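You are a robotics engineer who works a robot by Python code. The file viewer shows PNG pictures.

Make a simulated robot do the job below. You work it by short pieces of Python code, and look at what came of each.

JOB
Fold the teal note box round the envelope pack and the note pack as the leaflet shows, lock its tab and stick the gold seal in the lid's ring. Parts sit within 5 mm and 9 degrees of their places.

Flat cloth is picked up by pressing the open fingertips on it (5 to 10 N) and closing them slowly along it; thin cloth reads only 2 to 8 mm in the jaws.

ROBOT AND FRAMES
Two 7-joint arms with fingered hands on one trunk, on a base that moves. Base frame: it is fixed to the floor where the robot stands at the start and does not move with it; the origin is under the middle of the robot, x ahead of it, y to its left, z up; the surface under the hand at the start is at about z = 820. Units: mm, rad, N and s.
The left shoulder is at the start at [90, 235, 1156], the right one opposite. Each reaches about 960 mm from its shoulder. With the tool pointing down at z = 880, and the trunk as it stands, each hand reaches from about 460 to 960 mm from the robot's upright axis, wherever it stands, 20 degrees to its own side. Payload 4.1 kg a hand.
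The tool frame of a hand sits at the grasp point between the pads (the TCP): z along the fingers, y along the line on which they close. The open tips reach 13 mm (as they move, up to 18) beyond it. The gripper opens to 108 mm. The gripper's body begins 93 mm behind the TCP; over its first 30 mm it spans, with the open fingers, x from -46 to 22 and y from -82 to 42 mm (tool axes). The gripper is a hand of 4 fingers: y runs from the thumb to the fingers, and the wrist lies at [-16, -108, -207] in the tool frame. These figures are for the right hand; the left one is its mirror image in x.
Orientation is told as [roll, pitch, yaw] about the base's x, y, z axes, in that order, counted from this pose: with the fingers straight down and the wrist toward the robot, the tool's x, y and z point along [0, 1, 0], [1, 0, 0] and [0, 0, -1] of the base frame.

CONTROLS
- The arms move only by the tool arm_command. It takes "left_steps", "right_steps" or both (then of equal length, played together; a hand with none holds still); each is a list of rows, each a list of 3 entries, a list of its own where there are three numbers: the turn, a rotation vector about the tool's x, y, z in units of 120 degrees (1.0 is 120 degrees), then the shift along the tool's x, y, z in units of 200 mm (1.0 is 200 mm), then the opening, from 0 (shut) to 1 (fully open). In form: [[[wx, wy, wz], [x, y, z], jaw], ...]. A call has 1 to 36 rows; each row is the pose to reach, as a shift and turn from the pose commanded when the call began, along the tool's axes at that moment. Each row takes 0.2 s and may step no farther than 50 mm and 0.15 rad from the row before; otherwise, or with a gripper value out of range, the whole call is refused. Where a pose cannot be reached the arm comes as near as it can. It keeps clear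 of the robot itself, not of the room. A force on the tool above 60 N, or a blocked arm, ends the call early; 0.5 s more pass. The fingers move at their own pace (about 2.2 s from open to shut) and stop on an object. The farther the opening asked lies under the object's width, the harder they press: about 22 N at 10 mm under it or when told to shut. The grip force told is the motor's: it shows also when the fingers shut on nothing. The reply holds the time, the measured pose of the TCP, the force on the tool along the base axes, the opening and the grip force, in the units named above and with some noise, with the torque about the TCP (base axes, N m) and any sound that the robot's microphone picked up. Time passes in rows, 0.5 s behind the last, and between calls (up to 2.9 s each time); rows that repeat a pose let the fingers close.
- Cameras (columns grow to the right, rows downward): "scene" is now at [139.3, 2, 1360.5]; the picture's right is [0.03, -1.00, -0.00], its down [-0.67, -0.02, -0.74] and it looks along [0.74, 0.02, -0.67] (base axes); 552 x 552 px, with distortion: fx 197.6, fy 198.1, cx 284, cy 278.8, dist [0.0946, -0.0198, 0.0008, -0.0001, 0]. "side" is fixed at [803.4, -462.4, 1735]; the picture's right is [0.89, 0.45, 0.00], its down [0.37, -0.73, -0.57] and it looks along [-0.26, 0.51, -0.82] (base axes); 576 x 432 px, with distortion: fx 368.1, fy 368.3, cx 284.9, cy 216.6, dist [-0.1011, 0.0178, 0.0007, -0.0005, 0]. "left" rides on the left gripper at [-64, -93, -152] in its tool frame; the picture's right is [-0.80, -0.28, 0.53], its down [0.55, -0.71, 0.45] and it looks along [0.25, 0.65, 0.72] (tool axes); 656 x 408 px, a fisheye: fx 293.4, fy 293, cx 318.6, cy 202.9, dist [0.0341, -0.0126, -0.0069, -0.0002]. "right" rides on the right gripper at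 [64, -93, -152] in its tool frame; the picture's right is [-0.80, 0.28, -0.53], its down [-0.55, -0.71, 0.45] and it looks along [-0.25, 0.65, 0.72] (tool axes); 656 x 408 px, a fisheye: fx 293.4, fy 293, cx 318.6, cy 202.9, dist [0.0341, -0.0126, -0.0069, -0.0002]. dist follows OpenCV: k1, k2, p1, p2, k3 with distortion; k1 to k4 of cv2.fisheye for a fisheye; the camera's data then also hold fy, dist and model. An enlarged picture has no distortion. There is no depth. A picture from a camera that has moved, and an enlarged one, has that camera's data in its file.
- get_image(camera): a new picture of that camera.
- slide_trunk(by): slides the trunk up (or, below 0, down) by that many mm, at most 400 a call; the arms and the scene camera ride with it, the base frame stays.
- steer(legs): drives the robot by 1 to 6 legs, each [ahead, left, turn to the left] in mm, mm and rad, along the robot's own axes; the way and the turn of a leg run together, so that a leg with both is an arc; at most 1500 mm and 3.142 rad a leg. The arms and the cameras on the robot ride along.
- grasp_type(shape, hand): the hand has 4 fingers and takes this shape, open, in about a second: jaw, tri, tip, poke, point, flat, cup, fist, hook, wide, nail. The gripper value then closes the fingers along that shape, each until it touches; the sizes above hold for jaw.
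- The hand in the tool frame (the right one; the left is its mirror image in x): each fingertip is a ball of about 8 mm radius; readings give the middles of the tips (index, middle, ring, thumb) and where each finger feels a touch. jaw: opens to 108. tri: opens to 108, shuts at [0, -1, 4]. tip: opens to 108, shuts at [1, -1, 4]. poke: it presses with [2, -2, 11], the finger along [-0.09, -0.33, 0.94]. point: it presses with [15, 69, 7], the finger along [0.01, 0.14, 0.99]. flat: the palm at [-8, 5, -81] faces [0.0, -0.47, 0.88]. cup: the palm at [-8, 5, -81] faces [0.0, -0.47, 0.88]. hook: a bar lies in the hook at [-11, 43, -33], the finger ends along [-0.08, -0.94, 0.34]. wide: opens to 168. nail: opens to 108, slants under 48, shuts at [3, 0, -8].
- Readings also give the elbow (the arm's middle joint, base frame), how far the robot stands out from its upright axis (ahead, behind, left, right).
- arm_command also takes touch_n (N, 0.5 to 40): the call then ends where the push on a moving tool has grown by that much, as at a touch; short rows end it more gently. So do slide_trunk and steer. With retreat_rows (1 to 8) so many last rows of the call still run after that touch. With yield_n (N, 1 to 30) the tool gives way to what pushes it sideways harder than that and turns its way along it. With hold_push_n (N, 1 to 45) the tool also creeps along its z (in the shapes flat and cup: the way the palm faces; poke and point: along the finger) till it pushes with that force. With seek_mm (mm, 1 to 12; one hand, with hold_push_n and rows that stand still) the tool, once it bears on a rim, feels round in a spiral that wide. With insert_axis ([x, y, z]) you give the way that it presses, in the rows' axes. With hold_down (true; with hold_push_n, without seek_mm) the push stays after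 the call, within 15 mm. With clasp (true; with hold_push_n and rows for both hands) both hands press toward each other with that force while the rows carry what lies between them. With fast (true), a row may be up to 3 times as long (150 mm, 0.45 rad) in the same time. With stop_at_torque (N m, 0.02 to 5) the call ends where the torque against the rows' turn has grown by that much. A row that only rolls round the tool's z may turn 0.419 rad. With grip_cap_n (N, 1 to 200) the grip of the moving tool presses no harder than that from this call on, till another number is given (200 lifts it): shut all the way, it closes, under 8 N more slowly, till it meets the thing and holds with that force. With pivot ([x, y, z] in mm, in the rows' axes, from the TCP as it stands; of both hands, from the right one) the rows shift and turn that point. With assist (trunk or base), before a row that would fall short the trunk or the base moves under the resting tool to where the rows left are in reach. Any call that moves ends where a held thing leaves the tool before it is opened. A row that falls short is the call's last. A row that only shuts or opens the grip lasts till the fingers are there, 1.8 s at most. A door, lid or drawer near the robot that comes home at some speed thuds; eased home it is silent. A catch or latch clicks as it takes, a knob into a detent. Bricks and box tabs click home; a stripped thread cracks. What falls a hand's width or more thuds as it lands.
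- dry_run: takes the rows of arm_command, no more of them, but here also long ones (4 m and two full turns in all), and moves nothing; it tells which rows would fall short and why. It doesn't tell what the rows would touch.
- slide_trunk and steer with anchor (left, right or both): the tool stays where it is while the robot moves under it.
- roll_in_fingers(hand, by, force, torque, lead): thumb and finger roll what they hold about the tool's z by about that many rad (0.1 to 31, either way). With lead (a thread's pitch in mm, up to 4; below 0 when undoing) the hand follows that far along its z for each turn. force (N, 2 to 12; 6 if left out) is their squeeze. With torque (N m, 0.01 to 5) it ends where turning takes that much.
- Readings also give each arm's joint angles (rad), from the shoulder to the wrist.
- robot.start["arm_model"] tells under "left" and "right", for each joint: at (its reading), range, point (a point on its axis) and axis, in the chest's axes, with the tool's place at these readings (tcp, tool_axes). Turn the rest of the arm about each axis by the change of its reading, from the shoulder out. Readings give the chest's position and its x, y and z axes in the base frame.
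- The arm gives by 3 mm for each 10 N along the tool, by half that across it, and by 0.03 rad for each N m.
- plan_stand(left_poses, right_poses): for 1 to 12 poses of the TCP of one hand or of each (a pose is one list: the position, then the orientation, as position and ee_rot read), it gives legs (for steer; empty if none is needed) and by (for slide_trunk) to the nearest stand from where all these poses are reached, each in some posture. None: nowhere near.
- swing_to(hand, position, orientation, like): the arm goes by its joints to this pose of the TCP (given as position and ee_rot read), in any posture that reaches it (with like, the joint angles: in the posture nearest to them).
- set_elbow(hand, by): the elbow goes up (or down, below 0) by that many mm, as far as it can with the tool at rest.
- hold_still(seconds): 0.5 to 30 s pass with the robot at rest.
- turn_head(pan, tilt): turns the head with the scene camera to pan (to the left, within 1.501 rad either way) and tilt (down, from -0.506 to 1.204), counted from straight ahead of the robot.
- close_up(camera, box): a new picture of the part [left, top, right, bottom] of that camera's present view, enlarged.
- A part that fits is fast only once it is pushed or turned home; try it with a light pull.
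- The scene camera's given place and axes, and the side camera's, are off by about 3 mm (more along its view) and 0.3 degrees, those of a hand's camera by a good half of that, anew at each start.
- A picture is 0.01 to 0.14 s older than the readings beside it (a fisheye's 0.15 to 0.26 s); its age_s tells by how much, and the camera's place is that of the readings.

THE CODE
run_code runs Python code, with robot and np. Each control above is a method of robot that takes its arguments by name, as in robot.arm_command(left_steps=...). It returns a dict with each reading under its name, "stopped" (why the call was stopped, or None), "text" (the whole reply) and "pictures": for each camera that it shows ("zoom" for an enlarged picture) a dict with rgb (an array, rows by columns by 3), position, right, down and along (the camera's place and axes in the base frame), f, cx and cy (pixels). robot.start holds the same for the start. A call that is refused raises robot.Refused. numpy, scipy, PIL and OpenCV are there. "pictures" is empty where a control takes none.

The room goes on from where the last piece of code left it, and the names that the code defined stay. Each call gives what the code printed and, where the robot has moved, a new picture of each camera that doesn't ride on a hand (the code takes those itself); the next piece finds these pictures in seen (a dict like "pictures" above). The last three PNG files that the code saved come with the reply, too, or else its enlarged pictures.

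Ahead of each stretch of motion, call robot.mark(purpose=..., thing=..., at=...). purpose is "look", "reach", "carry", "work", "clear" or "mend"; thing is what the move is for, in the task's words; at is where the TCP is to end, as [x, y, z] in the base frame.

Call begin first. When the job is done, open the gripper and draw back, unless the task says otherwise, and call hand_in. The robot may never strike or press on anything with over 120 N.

Request:
begin()

```text
The code runs in /workdir/runs/start0.
time_s: 0.0
left_position: [626.6, 179.9, 1044.2]
left_ee_rot: [-0.001, 0.001, 0.001]
left_ft_force: [-0.4, 0.3, -0.3]
left_torque: [-0.01, 0.0, -0.01]
left_opening: 107.6
left_grip_force: 0.0
left_shape: jaw
left_fingertips: [[-8.5, 60.4, 4.9], [10.3, 60.8, 4.2], [28.3, 61.8, 0.0], [6.9, -60.8, 1.3]]
left_joint angles: [1.194, 1.03, -0.864, 2.197, 1.016, -1.648, 1.295]
left_elbow: [378.3, 490.2, 1139.9]
right_position: [567.4, -257.0, 1087.9]
right_ee_rot: [0.0, 0.002, 0.002]
right_ft_force: [-0.2, 0.1, -0.2]
right_torque: [0.01, -0.03, 0.05]
right_opening: 107.9
right_grip_force: 0.1
right_shape: jaw
right_fingertips: [[8.5, 60.8, 3.1], [-10.0, 62.2, 4.4], [-28.3, 62.4, 0.2], [-7.3, -61.1, 2.2]]
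right_joint angles: [1.114, 1.232, -0.496, 1.979, -1.899, 1.669, -2.285]
right_elbow: [317.2, -543.6, 1166.4]
trunk travel left (down, up): [-650.0, 290.0]
robot x, y, heading: [1.1, -4.1, 0.004]
stands out: [710.0, 289.0, 564.0, 627.0]
chest position: [4.2, -0.8, 1144.1]
chest axes: [[1.0, 0.0, -0.0041], [0.0, 1.0, 0.0004], [0.0041, -0.0004, 1.0]]
head pan, tilt: [0.031, 0.73]
at 0 s; pictures: scene, side
```

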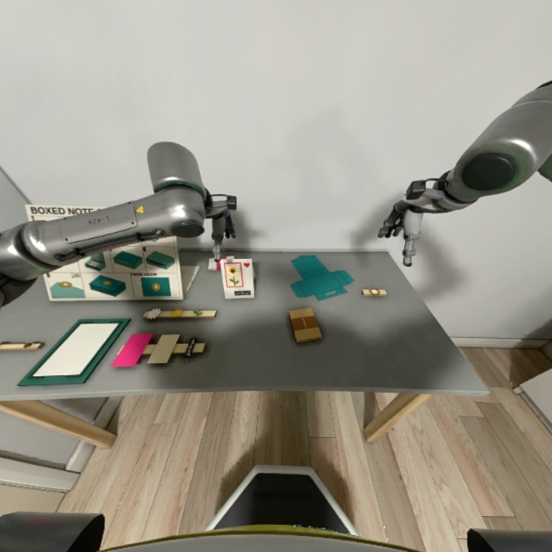

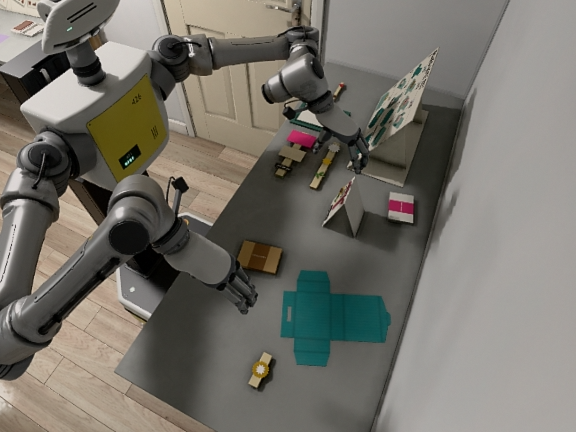

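```python
import numpy as np, cv2
from PIL import Image
def save(p,name):
    Image.fromarray(p['rgb']).save(name)
r=robot.close_up(camera='scene',box=[15,190,200,320]); save(r['pictures']['zoom'],'a.png'); print(r['pictures']['zoom']['rgb'].shape)
r=robot.close_up(camera='side',box=[230,230,410,400]); save(r['pictures']['zoom'],'b.png')
r=robot.close_up(camera='scene',box=[270,240,400,360]); save(r['pictures']['zoom'],'c.png')
print(r['text'])
print(robot.start.keys())
print(robot.start['arm_model'])
```

```text
(552, 552, 3)
4.36 times; it has an f, cx and cy of its own
dict_keys(['stopped', 'text', 'time_s', 'left_position', 'left_ee_rot', 'left_ft_force', 'left_torque', 'left_opening', 'left_grip_force', 'left_shape', 'left_fingertips', 'left_joint angles', 'left_elbow', 'right_position', 'right_ee_rot', 'right_ft_force', 'right_torque', 'right_opening', 'right_grip_force', 'right_shape', 'right_fingertips', 'right_joint angles', 'right_elbow', 'trunk travel left (down, up)', 'robot x, y, heading', 'stands out', 'chest position', 'chest axes', 'head pan, tilt', 'pictures', 'arm_model'])
{'left': {'at': [1.19363, 1.02905, -0.86446, 2.19667, 1.01526, -1.64794, 1.29538], 'range': [[-1.15192, 2.96706], [-0.40143, 2.56563], [-2.56563, 2.56563], [0.03491, 2.51327], [-2.86234, 2.86234], [-2.00713, 2.00713], [-3.00197, 3.00197]], 'point': [[65.3, 166.1, 0.5], [85.5, 235.6, 13.7], [165.1, 318.0, 6.5], [373.4, 489.4, -3.1], [422.1, 394.1, 23.5], [509.7, 196.4, 112.4], [543.1, 196.4, 68.8]], 'axis': [[0.0012, -0.9555, -0.2952], [0.3647, -0.2744, 0.8898], [-0.6937, -0.7175, 0.063], [0.1257, -0.2068, -0.9703], [-0.1684, 0.9594, -0.2263], [-0.7643, -0.2721, -0.5846], [-0.6076, 0.0003, 0.7943]], 'slides': [False, False, False, False, False, False, False], 'tcp': [619.4, 180.2, -93.7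], 'tool_axes': [[0.0, 1.0, -0.0004], [1.0, 0.0, 0.0073], [0.0073, -0.0004, -1.0]]}, 'right': {'at': [1.113, 1.23238, -0.49655, 1.97851, -1.89962, 1.66923, -2.28499], 'range': [[-1.15192, 2.96706], [-0.40143, 2.56563], [-2.56563, 2.56563], [0.03491, 2.51327], [-2.86234, 2.86234], [-2.00713, 2.00713], [-3.00197, 3.00197]], 'point': [[65.3, -165.2, 0.6], [84.8, -235.2, 12.3], [146.2, -332.3, 11.0], [312.5, -544.4, 23.9], [385.4, -483.7, 80.0], [449.1, -272.2, 156.4], [482.5, -272.2, 112.7]], 'axis': [[-0.0012, -0.9552, 0.2959], [-0.4385, -0.2654, -0.8587], [0.5346, -0.845, -0.0118], [-0.4264, -0.2818, 0.8596], [0.4579, 0.7523, 0.4737], [-0.6006, 0.6546, -0.459], [0.6073, 0.0001, -0.7945]], 'slides': [False, False, False, False, False, False, False], 'tcp': [558.7, -256.0, -49.8], 'tool_axes': [[-0.0004, 1.0, -0.0002], [1.0, 0.0004, 0.0068], [0.0068, -0.0002, -1.0]]}}
at 0 s; pictures: a.png, b.png, c.png
```

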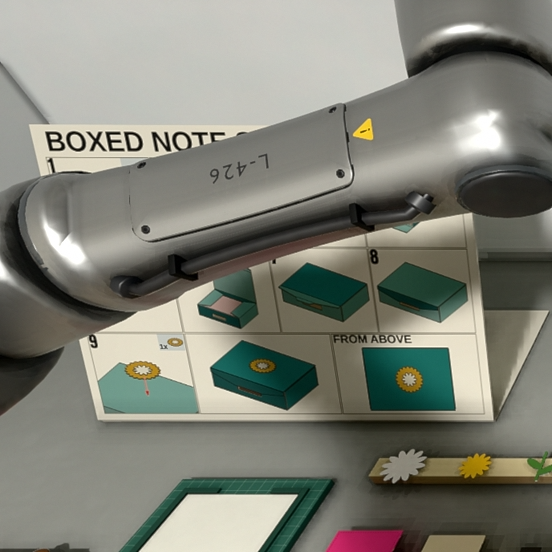

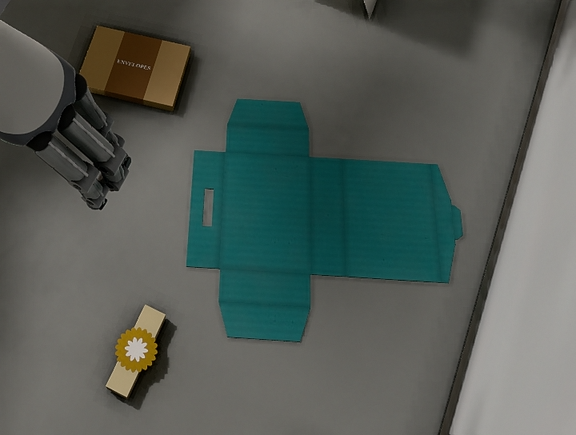

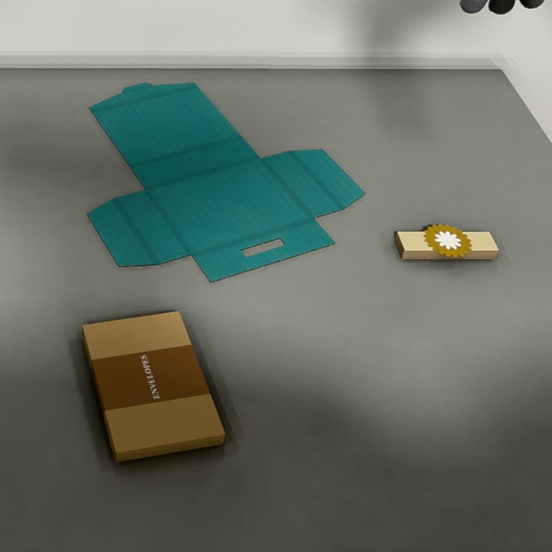

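```python
r=robot.get_image(camera='left'); save(r['pictures']['left'],'a.png'); L0=r['pictures']['left']
r=robot.get_image(camera='right'); save(r['pictures']['right'],'b.png'); R0=r['pictures']['right']
r=robot.close_up(camera='side',box=[340,40,460,190]); save(r['pictures']['zoom'],'c.png')
print({k:v for k,v in L0.items() if k!='rgb'})
print({k:v for k,v in R0.items() if k!='rgb'})
```

```text
{'position': array([ 536.1,  114.6, 1198. ]), 'right': array([-0.2844, -0.7976, -0.532 ]), 'down': array([-0.706 ,  0.5496, -0.4465]), 'along': array([ 0.6485,  0.2486, -0.7195]), 'f': 293.4, 'cx': 318.6, 'cy': 202.9, 'fy': 293.0, 'dist': array([ 0.0341, -0.0126, -0.0069, -0.0002]), 'model': 'fisheye', 'age_s': 0.165}
{'position': array([ 474.8, -193.5, 1240.3]), 'right': array([ 0.2845, -0.7983,  0.5308]), 'down': array([-0.7051, -0.5494, -0.4483]), 'along': array([ 0.6495, -0.2468, -0.7192]), 'f': 293.4, 'cx': 318.6, 'cy': 202.9, 'fy': 293.0, 'dist': array([ 0.0341, -0.0126, -0.0069, -0.0002]), 'model': 'fisheye', 'age_s': 0.186}
at 0 s; pictures: a.png, b.png, c.png
```

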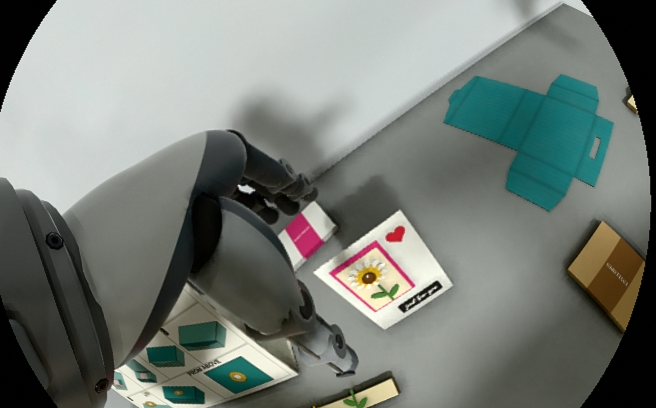

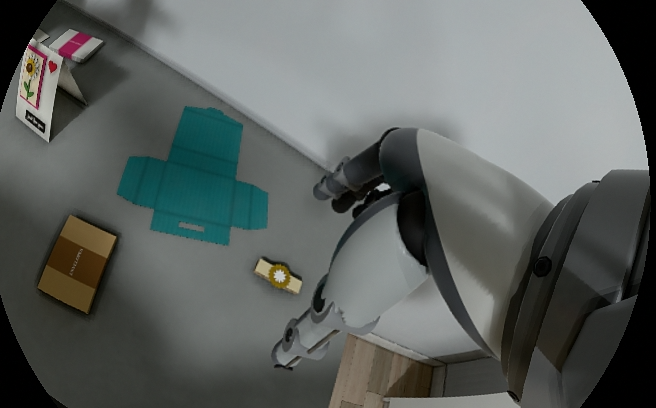

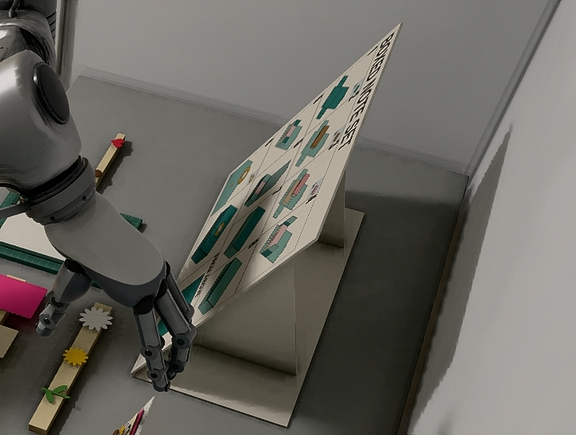

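```python
r=robot.close_up(camera='side',box=[372,55,444,127]); Z=r['pictures']['zoom']; print(r['text'], Z['rgb'].shape, {k:v for k,v in Z.items() if k!='rgb'})
save(Z,'a.png')
r=robot.close_up(camera='side',box=[352,40,448,160]); Z2=r['pictures']['zoom']; print(r['text'], Z2['rgb'].shape)
save(Z2,'b.png')
```

```text
5.61 times; it has an f, cx and cy of its own (435, 576, 3) {'position': array([ 803.4, -462.4, 1735. ]), 'right': array([0.8927, 0.4506, 0.    ]), 'down': array([ 0.3687, -0.7305, -0.5749]), 'along': array([-0.259 ,  0.5132, -0.8182]), 'f': 2065.5, 'cx': -424.7, 'cy': 944.3, 'age_s': 0.082}
3.40 times; it has an f, cx and cy of its own (435, 576, 3)
at 0 s; pictures: a.png, b.png
```

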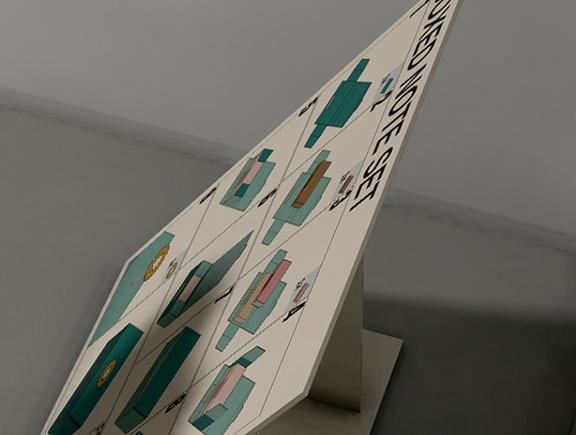

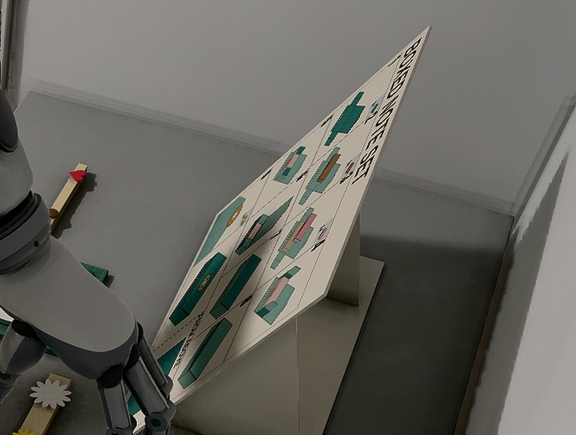

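```python
import numpy as np, cv2
def cam(p):
    return dict((k,v) for k,v in p.items() if k!='rgb')
def Rm(p): return np.array([p['right'],p['down'],p['along']],float)
def proj(p,X):
    X=np.asarray(X,float); sh=X.shape[:-1]; X=X.reshape(-1,3)
    c=(X-p['position'])@Rm(p).T
    x=c[:,0]/c[:,2]; y=c[:,1]/c[:,2]
    fx=p['f']; fy=p.get('fy',fx)
    d=p.get('dist',None)
    if d is not None:
        if p.get('model')=='fisheye':
            r=np.hypot(c[:,0],c[:,1]); th=np.arctan2(r,c[:,2])
            td=th*(1+d[0]*th**2+d[1]*th**4+d[2]*th**6+d[3]*th**8)
            x=c[:,0]/np.maximum(r,1e-9)*td; y=c[:,1]/np.maximum(r,1e-9)*td
        else:
            r2=x*x+y*y; k=1+d[0]*r2+d[1]*r2**2+d[4]*r2**3
            x,y=x*k+2*d[2]*x*y+d[3]*(r2+2*x*x), y*k+d[2]*(r2+2*y*y)+2*d[3]*x*y
    return np.stack([fx*x+p['cx'],fy*y+p['cy']],-1).reshape(sh+(2,))
def ray(p,uv):
    uv=np.asarray(uv,float).reshape(-1,1,2)
    fx=p['f']; fy=p.get('fy',fx)
    K=np.array([[fx,0,p['cx']],[0,fy,p['cy']],[0,0,1]])
    d=p.get('dist',None)
    if d is None: n=(uv[:,0]-[p['cx'],p['cy']])/[fx,fy]
    elif p.get('model')=='fisheye': n=cv2.fisheye.undistortPoints(uv,K,np.array(d,float))[:,0]
    else: n=cv2.undistortPointsIter(uv,K,np.array(d,float),None,None,(3,100,1e-9))[:,0]
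    v=np.c_[n,np.ones(len(n))]@Rm(p)
    return v/np.linalg.norm(v,axis=1,keepdims=True)
def onz(p,uv,z):
    v=ray(p,uv); t=(z-p['position'][2])/v[:,2]
    return p['position']+v*t[:,None]
def tri(obs):
    A=np.zeros((3,3)); b=np.zeros(3)
    for p,uv in obs:
        v=ray(p,uv)[0]; M=np.eye(3)-np.outer(v,v); A+=M; b+=M@p['position']
    X=np.linalg.solve(A,b)
    res=[np.linalg.norm(np.cross(X-p['position'],ray(p,uv)[0])) for p,uv in obs]
    return X,np.round(res,1)
def zoom(c,box,n=1):
    ims=[]
    for i in range(n):
        z=robot.close_up(camera=c,box=[int(round(b)) for b in box])['pictures']['zoom']; ims.append(z['rgb'].astype(float))
    z=dict(z); z['rgb']=np.mean(ims,0).round().astype(np.uint8); return z
def warp(p,O,U,V,w,h,s):
    # plane picture: pixel (i,j) -> O+U*i/s+V*j/s
    ii,jj=np.meshgrid(np.arange(int(w*s))/s,np.arange(int(h*s))/s)
    X=np.asarray(O,float)+ii[...,None]*np.asarray(U,float)+jj[...,None]*np.asarray(V,float)
    uv=proj(p,X).astype(np.float32)
    return cv2.remap(p['rgb'],uv[...,0],uv[...,1],cv2.INTER_CUBIC)
S=zoom('scene',[15,190,200,320],3)
Z2=zoom('side',[352,40,448,160],3)
TL,e=tri([(S,(29,124)),(Z2,(431,27))]); print(TL,e)
BL,e=tri([(S,(99,419)),(Z2,(218,211))]); print(BL,e)
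BR=onz(S,(494,418),BL[2])[0]; print(BR)
U=(BR-BL); W=np.linalg.norm(U); U/=W; V=BL-TL; H=np.linalg.norm(V); V/=H; print(W,H,U@V)
Z=zoom('side',[372,55,444,127],4); Zb=zoom('side',[360,90,432,162],4)
a=warp(Z,TL,U,V,W,H,2.5); b=warp(Zb,TL,U,V,W,H,2.5)
m=(a.sum(2)==0); a[m]=b[m]
Image.fromarray(a).save('a.png')
```

```text
[ 749.63942076  800.87617203 1090.2050967 ] [0.2 0.2]
[598.48753394 796.64872958 833.00418508] [2.7 2.7]
[610.85225198 372.24472661 833.00418508]
424.5840835292474 298.35729100791855 -0.0005905295695954215
at 0 s; pictures: a.png
```

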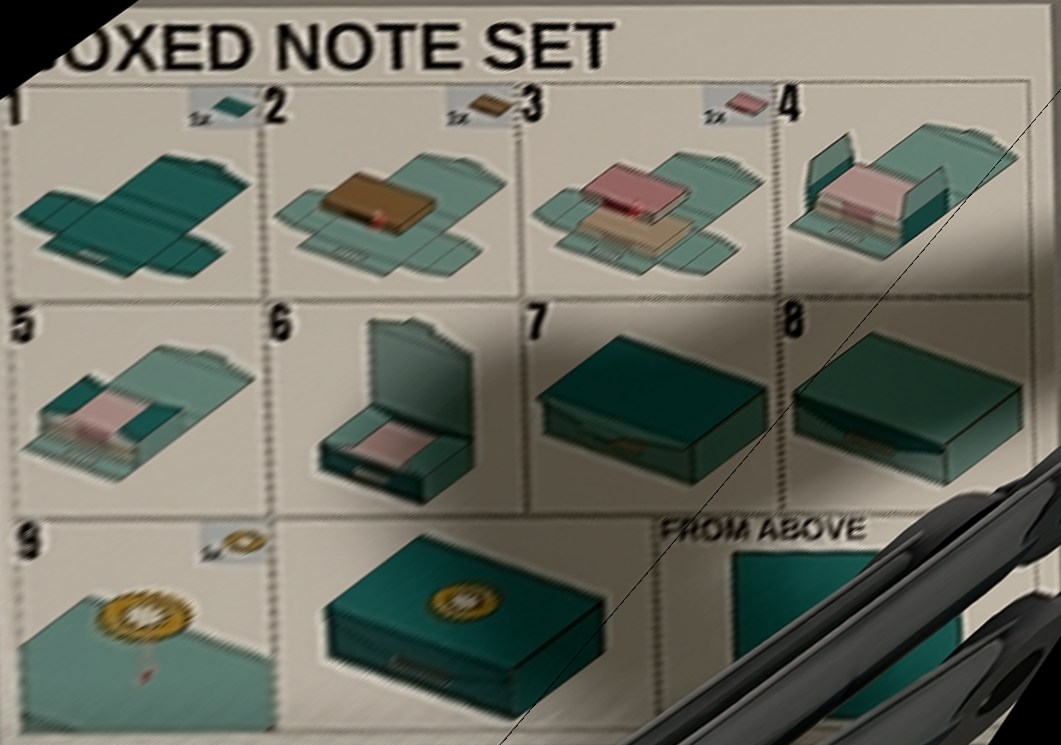

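```python
z1=zoom('scene',[95,225,187,317],4)
z2=zoom('scene',[35,225,127,317],4)
a=warp(z1,TL+V*115+U*100,U,V,W-100,H-115,4); b=warp(z2,TL+V*115+U*100,U,V,W-100,H-115,4)
m=(a.sum(2)==0); a[m]=b[m]
Image.fromarray(a).save('a.png')
a=warp(Z,TL+V*30,U,V,W/2+10,180,5); Image.fromarray(a).save('b.png')
a=warp(Z,TL+V*30+U*W/2,U,V,W/2,180,5);b=warp(Zb,TL+V*30+U*W/2,U,V,W/2,180,5); m=(a.sum(2)==0); a[m]=b[m]; Image.fromarray(a).save('c.png')
```

```text
at 0 s; pictures: a.png, b.png, c.png
```

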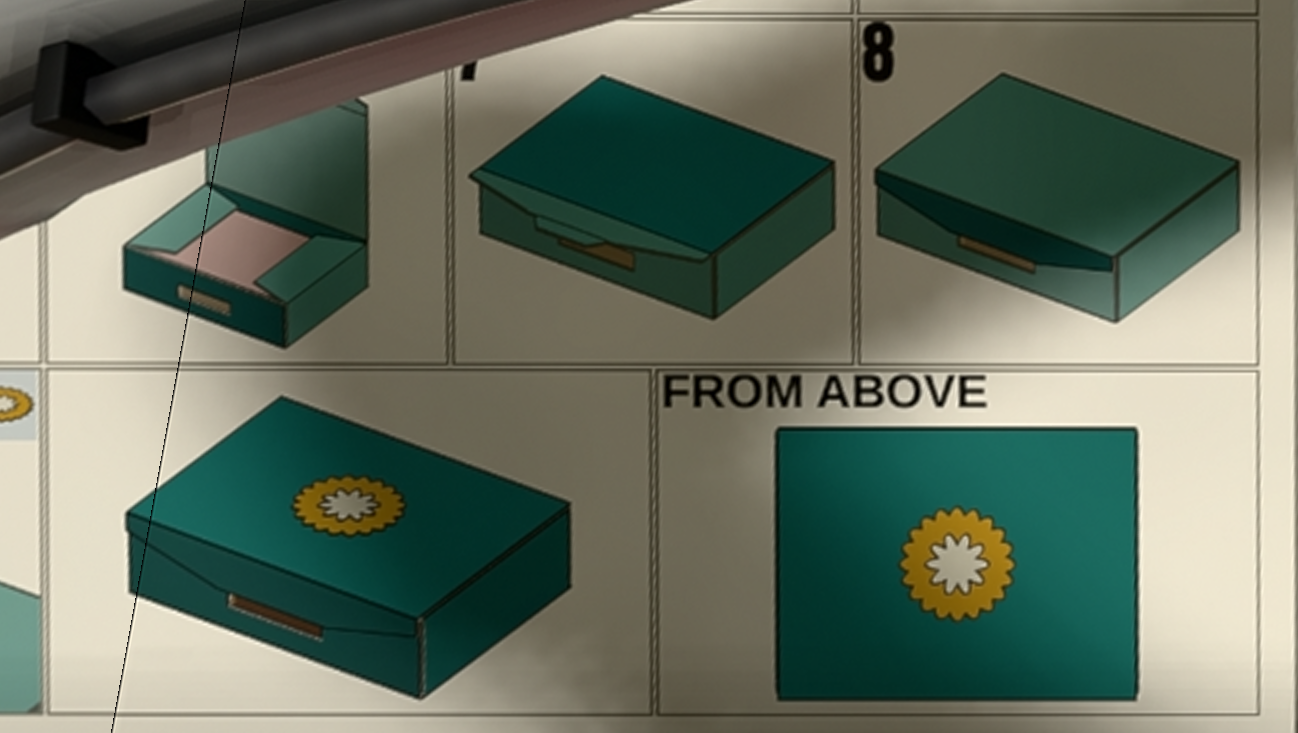

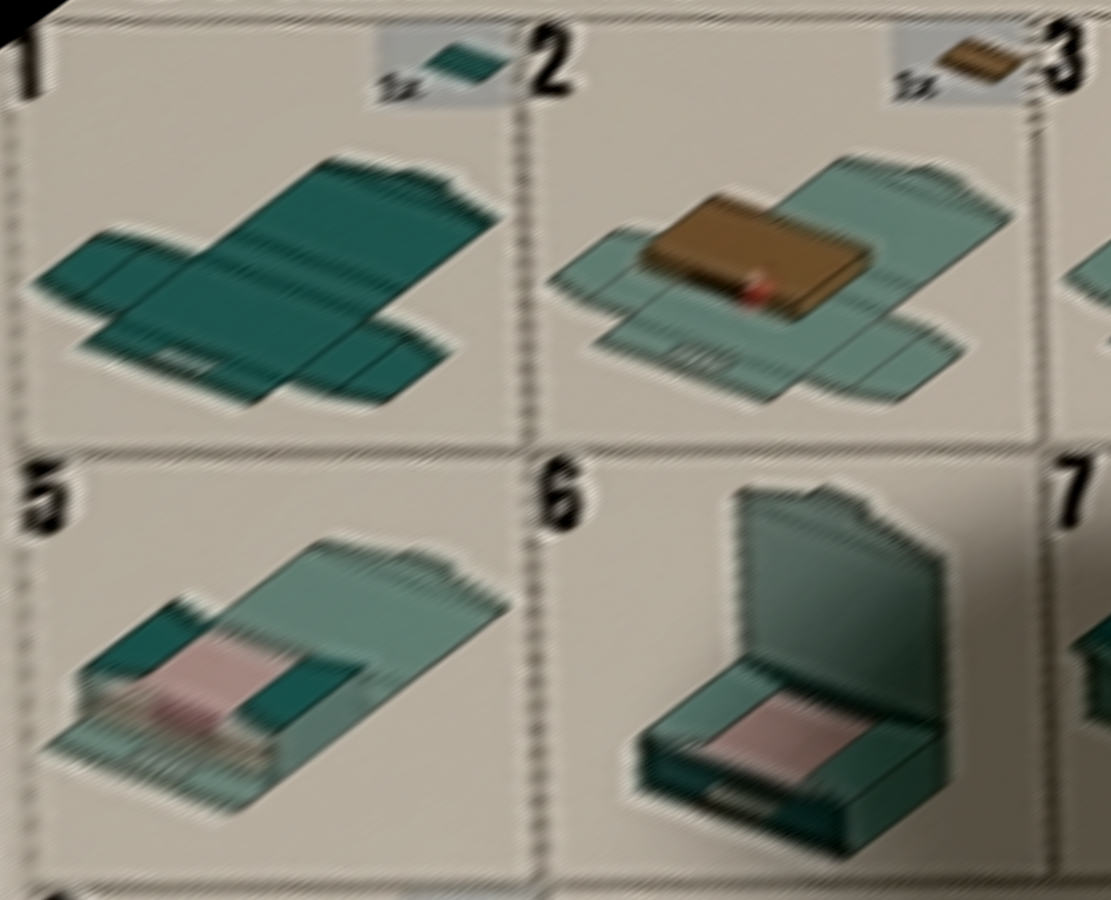

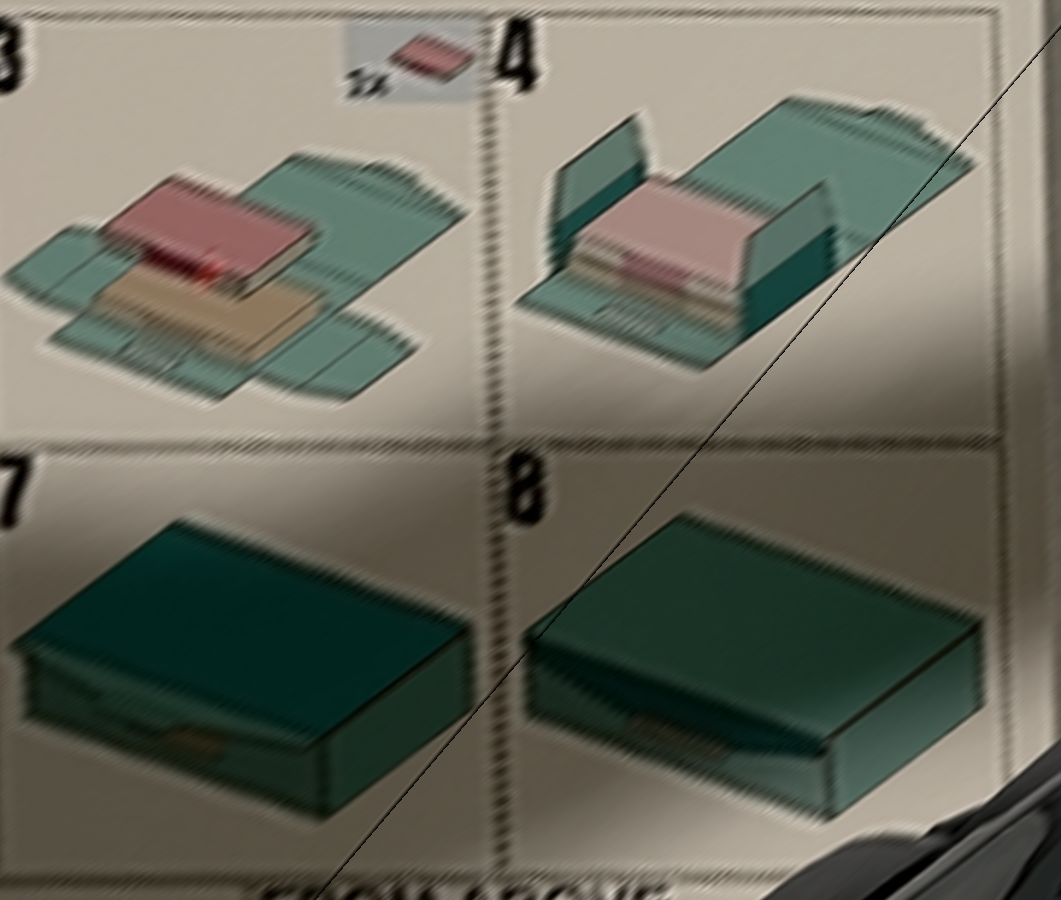

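```python
B1=zoom('side',[270,262,400,372],4); B2=zoom('scene',[276,232,368,324],4); B3=zoom('right',[105,95,285,255],4)
def big(p,name,s=2):
    Image.fromarray(cv2.resize(p['rgb'],None,fx=s,fy=s,interpolation=cv2.INTER_CUBIC)).save(name)
big(B1,'a.png');big(B2,'b.png');big(B3,'c.png')
for b in (B1,B2,B3): print(b['rgb'].shape,cam(b))
```

```text
(435, 576, 3) {'position': array([ 803.4, -462.4, 1735. ]), 'right': array([0.8927, 0.4506, 0.    ]), 'down': array([ 0.3687, -0.7305, -0.5749]), 'along': array([-0.259 ,  0.5132, -0.8182]), 'f': 1402.6, 'cx': 91.1, 'cy': -173.1, 'age_s': 0.082}
(552, 552, 3) {'position': array([ 139.3,    2. , 1360.5]), 'right': array([ 3.080e-02, -9.995e-01, -5.000e-04]), 'down': array([-0.6688, -0.0202, -0.7431]), 'along': array([ 0.7428,  0.0232, -0.6692]), 'f': 1194.7, 'cx': 50.3, 'cy': 281.0, 'age_s': 0.071}
(656, 656, 3) {'position': array([ 474.8, -193.5, 1240.3]), 'right': array([ 0.2845, -0.7983,  0.5308]), 'down': array([-0.7051, -0.5494, -0.4483]), 'along': array([ 0.6495, -0.2468, -0.7192]), 'f': 809.4, 'cx': 749.1, 'cy': 429.8, 'age_s': 0.186}
at 0 s; pictures: a.png, b.png, c.png
```

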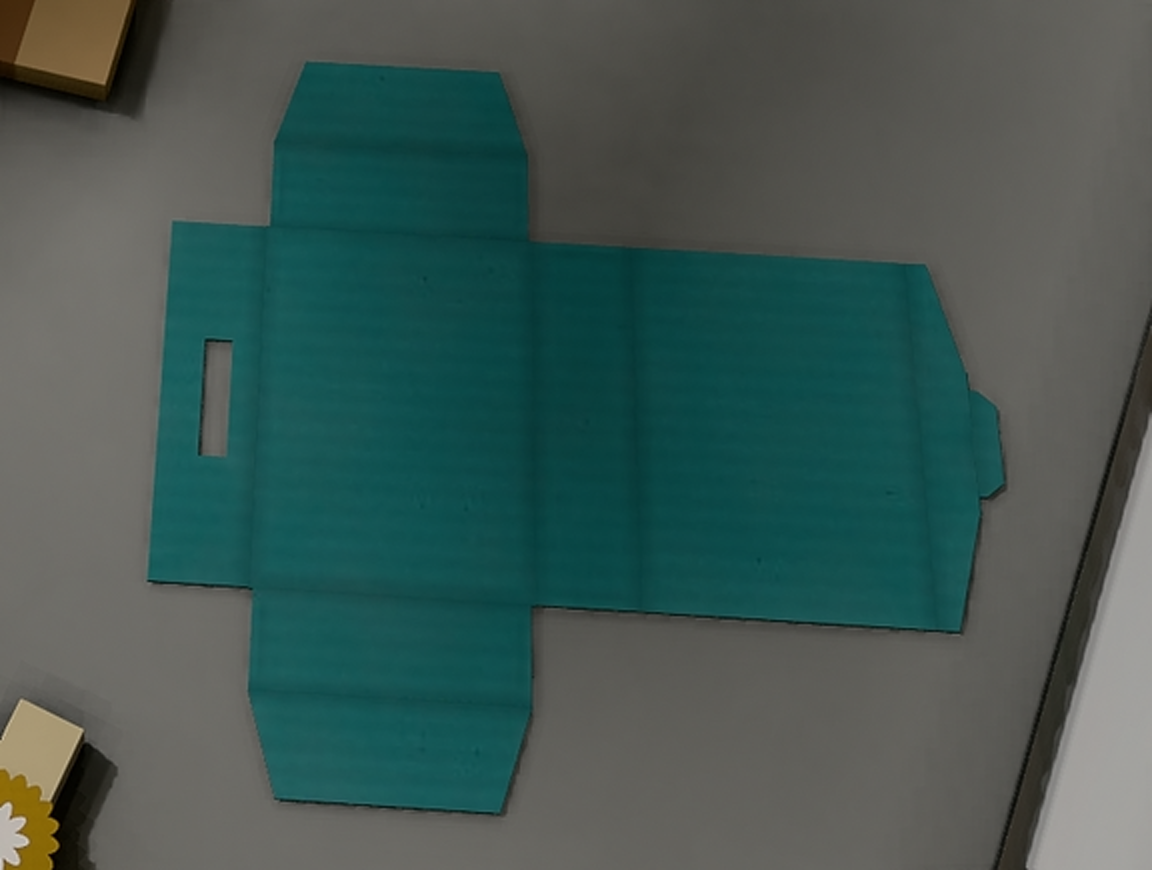

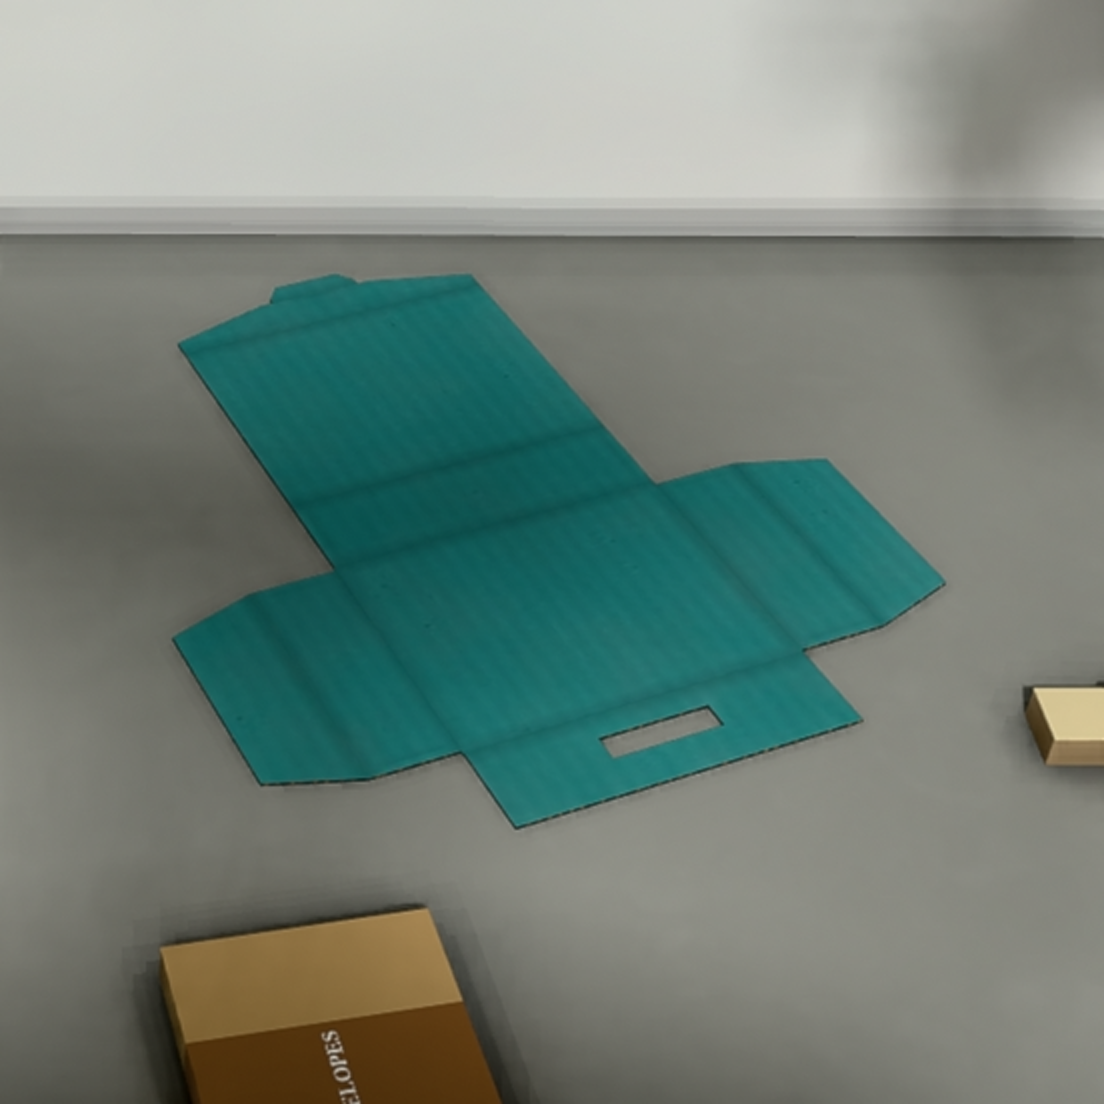

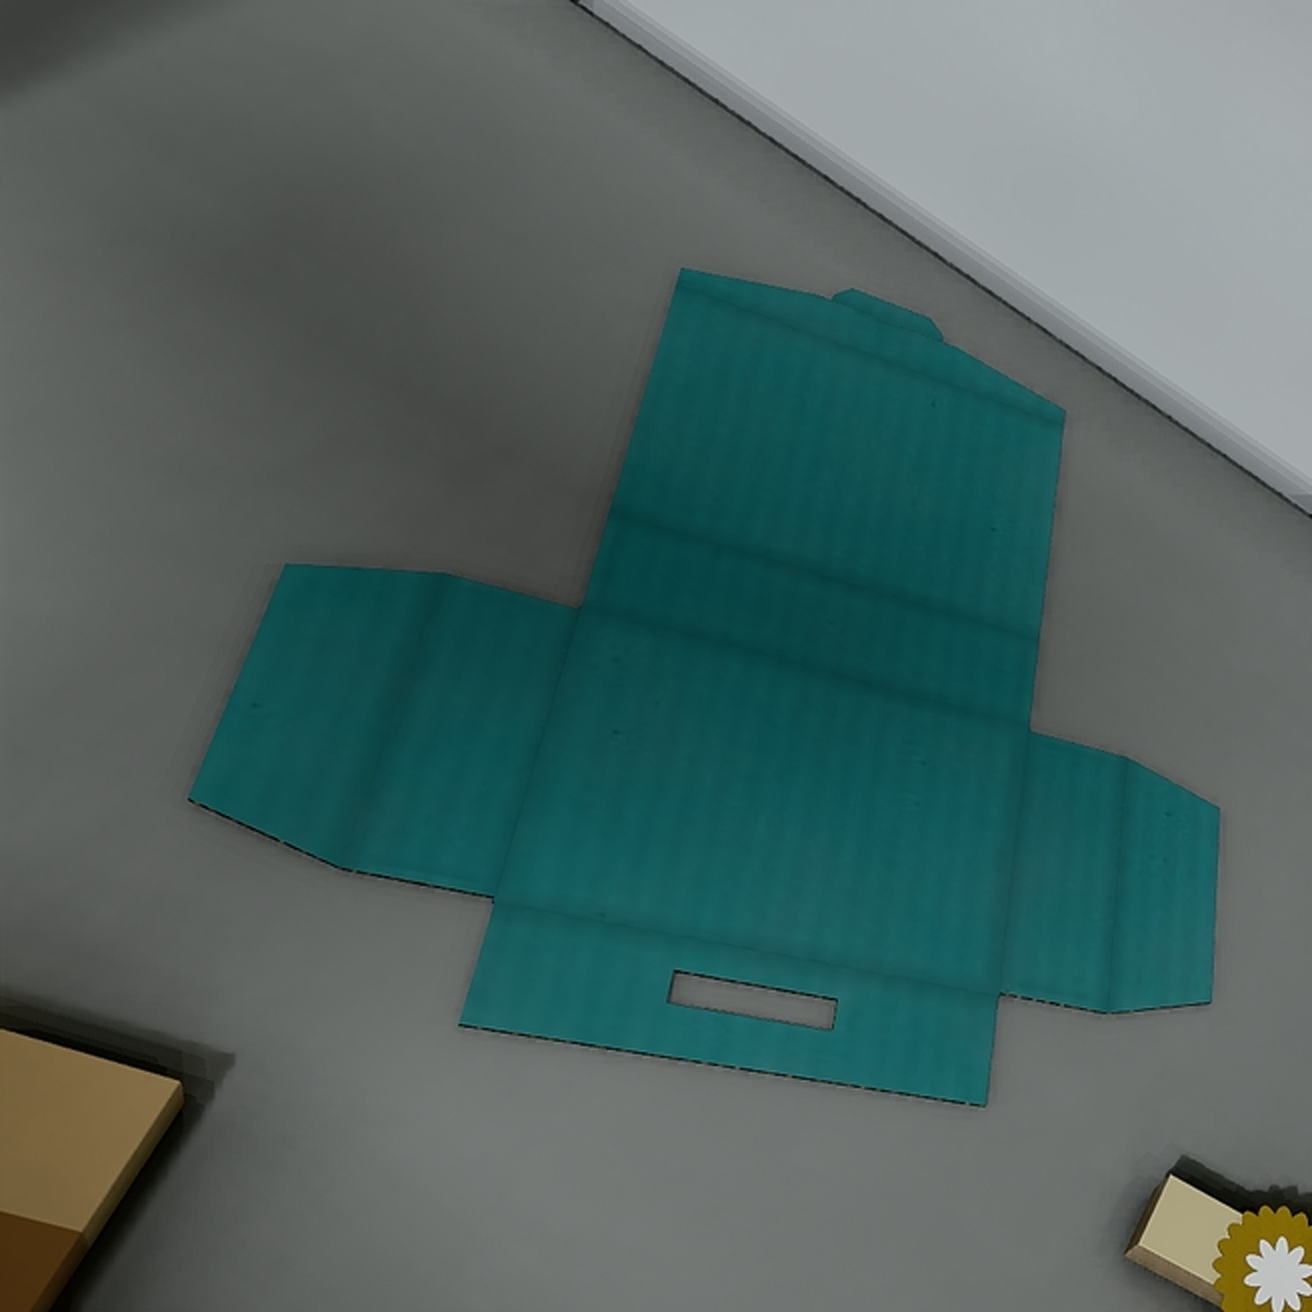

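```python
def h(uv,s=2): return ((uv[0]+0.5)/s-0.5,(uv[1]+0.5)/s-0.5)
pts={
'frontL':((173,221),(516,827),(459,1024)),
'frontR':((148,580),(863,719),(987,1104)),
'baseFL':((270,226),(461,752),(494,899)),
'baseFR':((252,587),(804,650),(1000,993)),
'baseBL':((529,241),(335,571),(580,607)),
'baseBR':((532,605),(656,484),(1031,731)),
'LflapF':((306,62),(262,784),(188,798)),
'LflapB':((499,72),(173,638),(286,564)),
'LmidF':((275,141),(371,778),(340,868)),
'LmidB':((527,154),(248,595),(446,573)),
'RflapF':((275,798),(946,582),(1211,1001)),
'RflapB':((502,812),(827,459),(1220,808)),
'RmidF':((248,692),(886,624),(1109,1013)),
'RmidB':((531,712),(739,463),(1127,757)),
'lipL':((925,264),(178,344),(682,268)),
'lipR':((962,632),(471,274),(1065,410)),
'tabL':((998,409),(277,288),(852,289)),
'tabR':((1005,487),(335,274),(931,319)),
'slotLin':((232,340),(599,737),(675,970)),
'slotRin':((227,456),(710,705),(838,999)),
'slotLout':((205,339),(612,757),(667,1001)),
'slotRout':((198,455),(725,724),(834,1029)),
}
P={}
for k,(a,b,c) in pts.items():
    X,e=tri([(B1,h(a)),(B2,h(b)),(B3,h(c))]); P[k]=X
    print(k,X.round(1),e, onz(B1,h(a),821)[0,:2].round(1),onz(B2,h(b),821)[0,:2].round(1),onz(B3,h(c),821)[0,:2].round(1))
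```

```text
frontL [ 622.1 -109.7  823.6] [2.7 2.7 4.9] [ 619.9 -106.3] [ 623.2 -107.5] [ 624.8 -113.7]
frontR [ 670.5 -223.   824.3] [1.8 3.1 4.4] [ 668.9 -220.7] [ 671.9 -221. ] [ 673.9 -227.4]
baseFL [652.8 -96.  823. ] [2.7 2.8 5. ] [650.9 -92.7] [653.8 -93.5] [ 655.3 -100.3]
baseFR [ 701.1 -210.2  824.3] [1.8 2.9 4.4] [ 699.8 -207.5] [ 702.7 -208.3] [ 704.6 -214.5]
baseBL [735.4 -60.5 823.1] [2.7 2.9 5.1] [733.6 -57.2] [736.2 -58. ] [738.8 -64.6]
baseBR [ 783.7 -174.9  823.6] [2.1 3.3 5. ] [ 782.8 -172.1] [ 785.1 -172.2] [ 787.2 -179.6]
LflapF [637.3 -33.7 823.3] [3.1 2.3 5. ] [635.  -29.8] [638.4 -31.6] [640.1 -37.7]
LflapB [700.9  -6.2 823.1] [3.3 2.5 5.4] [698.8  -2. ] [702.1  -3.9] [703.9 -10.5]
LmidF [640.6 -67.  823.7] [3.1 2.3 5. ] [638.5 -62.8] [641.9 -65.1] [643.2 -70.9]
LmidB [722.4 -31.4 823.3] [3.4 3.  5.9] [720.2 -27.2] [723.5 -28.6] [725.8 -36.1]
RflapF [ 735.6 -264.1  823.9] [1.3 3.3 4.1] [ 734.5 -262.5] [ 736.9 -261.9] [ 739.2 -268.6]
RflapB [ 799.4 -237.   823.7] [1.7 3.2 4.6] [ 798.9 -234.6] [ 800.7 -234.7] [ 803.  -241.8]
RmidF [ 714.2 -239.5  823.9] [1.4 3.  4. ] [ 713.1 -237.7] [ 715.8 -237.5] [ 717.3 -243.7]
RmidB [ 796.  -204.9  823.5] [1.3 2.5 3.5] [ 795.3 -203. ] [ 797.5 -203.2] [ 799.4 -208.2]
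lipL [860.3  -7.2 823. ] [3.  3.  5.6] [859.   -3.4] [861.6  -4.4] [864.  -11.7]
lipR [ 909.4 -120.9  822.8] [2.2 3.  4.9] [ 908.8 -118. ] [ 910.4 -118.2] [ 912.6 -125.3]
tabL [897.9 -45.  822.4] [2.5 2.7 4.9] [897.  -41.9] [898.7 -42.4] [900.3 -49.3]
tabR [908.2 -68.6 822. ] [2.1 3.5 5.1] [907.  -66.4] [908.8 -65.2] [910.7 -73.2]
slotLin [ 659.4 -139.2  824.6] [2.4 3.  4.8] [ 657.4 -135.8] [ 661.5 -137.1] [ 662.7 -143.3]
slotRin [ 675.1 -175.7  824.3] [2.2 2.7 4.5] [ 673.6 -172.6] [ 676.6 -173.9] [ 678.3 -179.8]
slotLout [ 651.2 -142.5  824.2] [2.2 3.2 4.8] [ 649.  -139.6] [ 653.  -140.1] [ 654.6 -146.5]
slotRout [ 666.8 -179.3  824.5] [2.  3.1 4.6] [ 664.9 -176.6] [ 668.4 -177.3] [ 670.5 -183.4]
at 0 s; pictures: none, as the robot has not moved
```

```python
z=zoom('right',[250,300,360,400],3); big(z,'a.png',1.5)
z=zoom('right',[300,130,410,230],3); big(z,'b.png',1.5)
z=zoom('side',[195,245,291,317],3); big(z,'c.png',2)
```

```text
at 0 s; pictures: a.png, b.png, c.png
```

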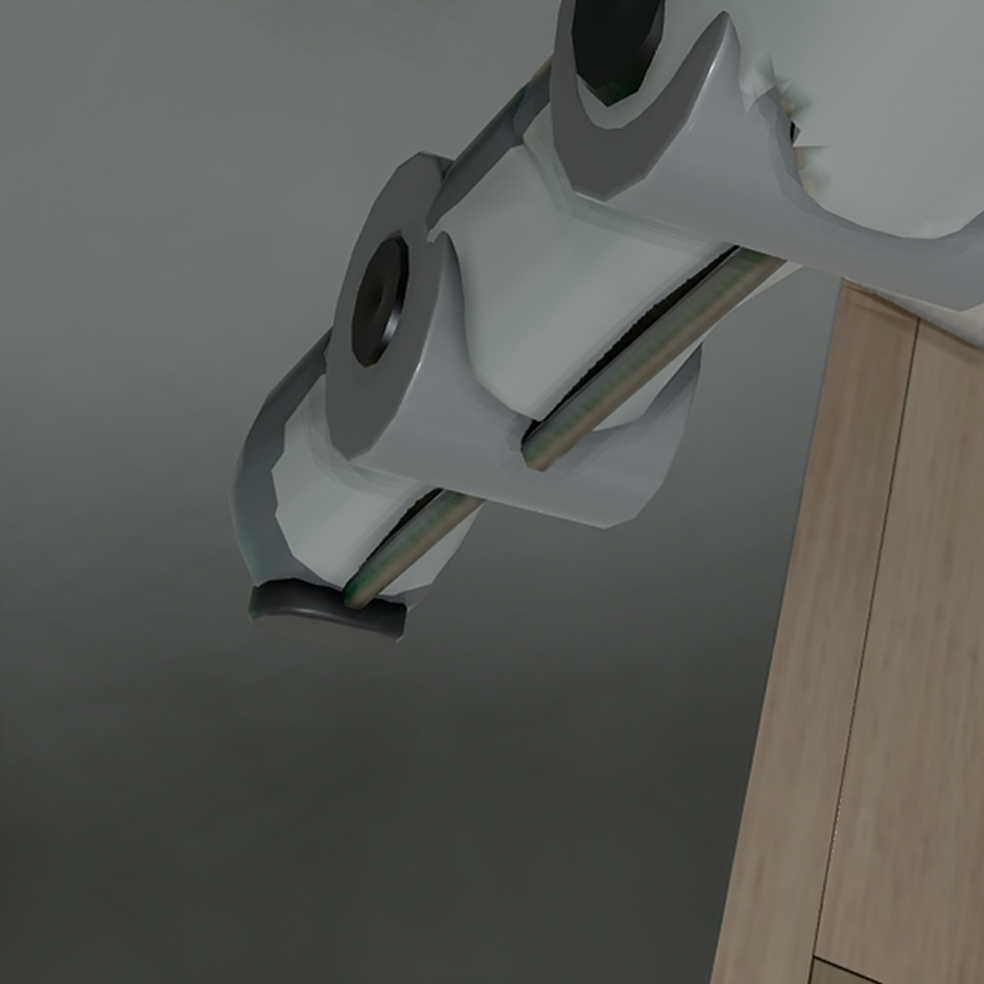

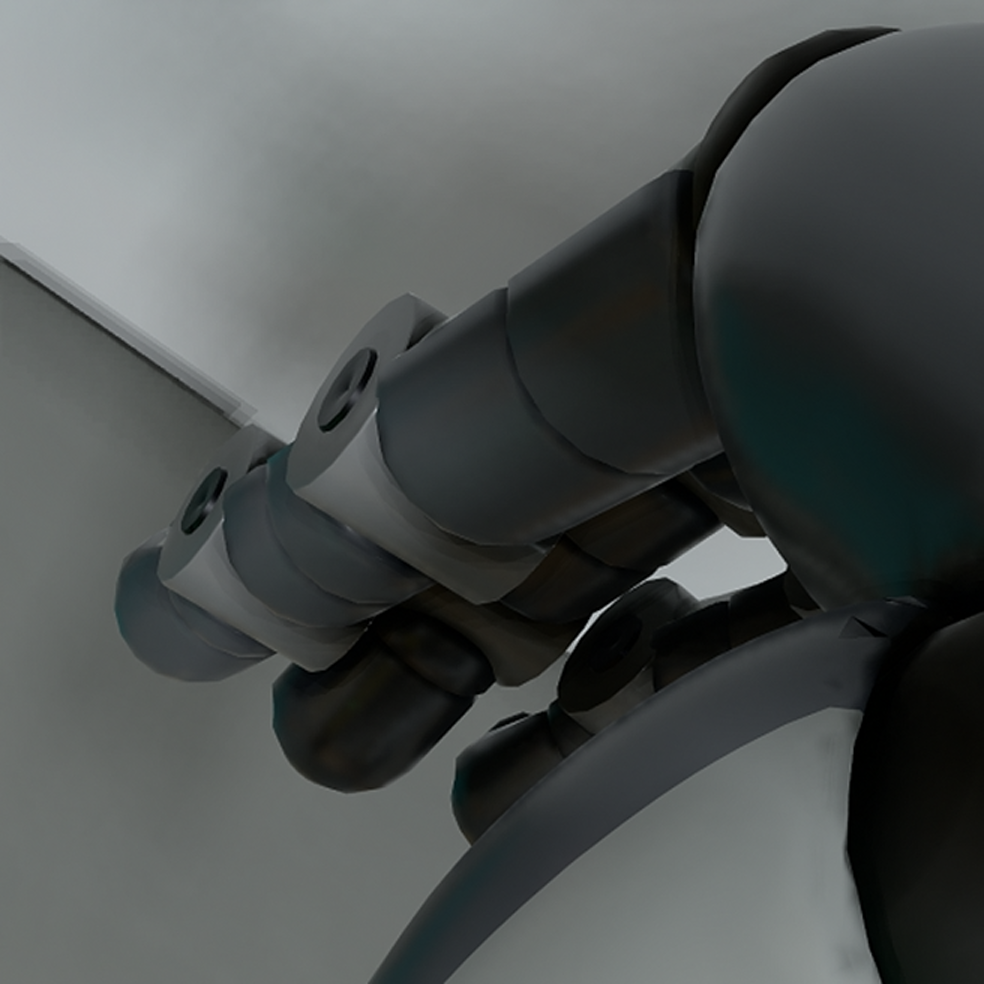

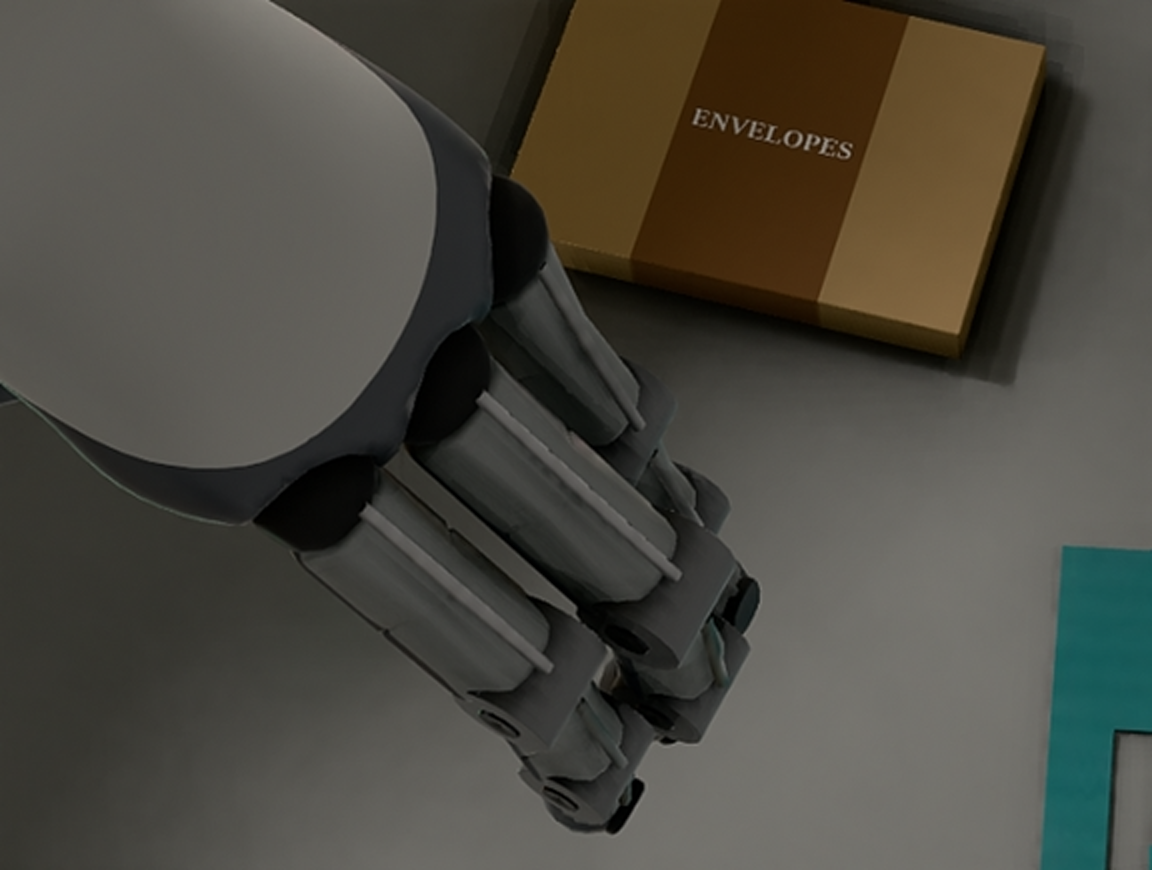

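```python
N1=zoom('side',[320,170,420,245],3); big(N1,'a.png',2)
N2=zoom('scene',[185,220,277,312],3); big(N2,'b.png',2)
N3=zoom('left',[255,180,465,340],3); big(N3,'c.png',1.5)
```

```text
at 0 s; pictures: a.png, b.png, c.png
```

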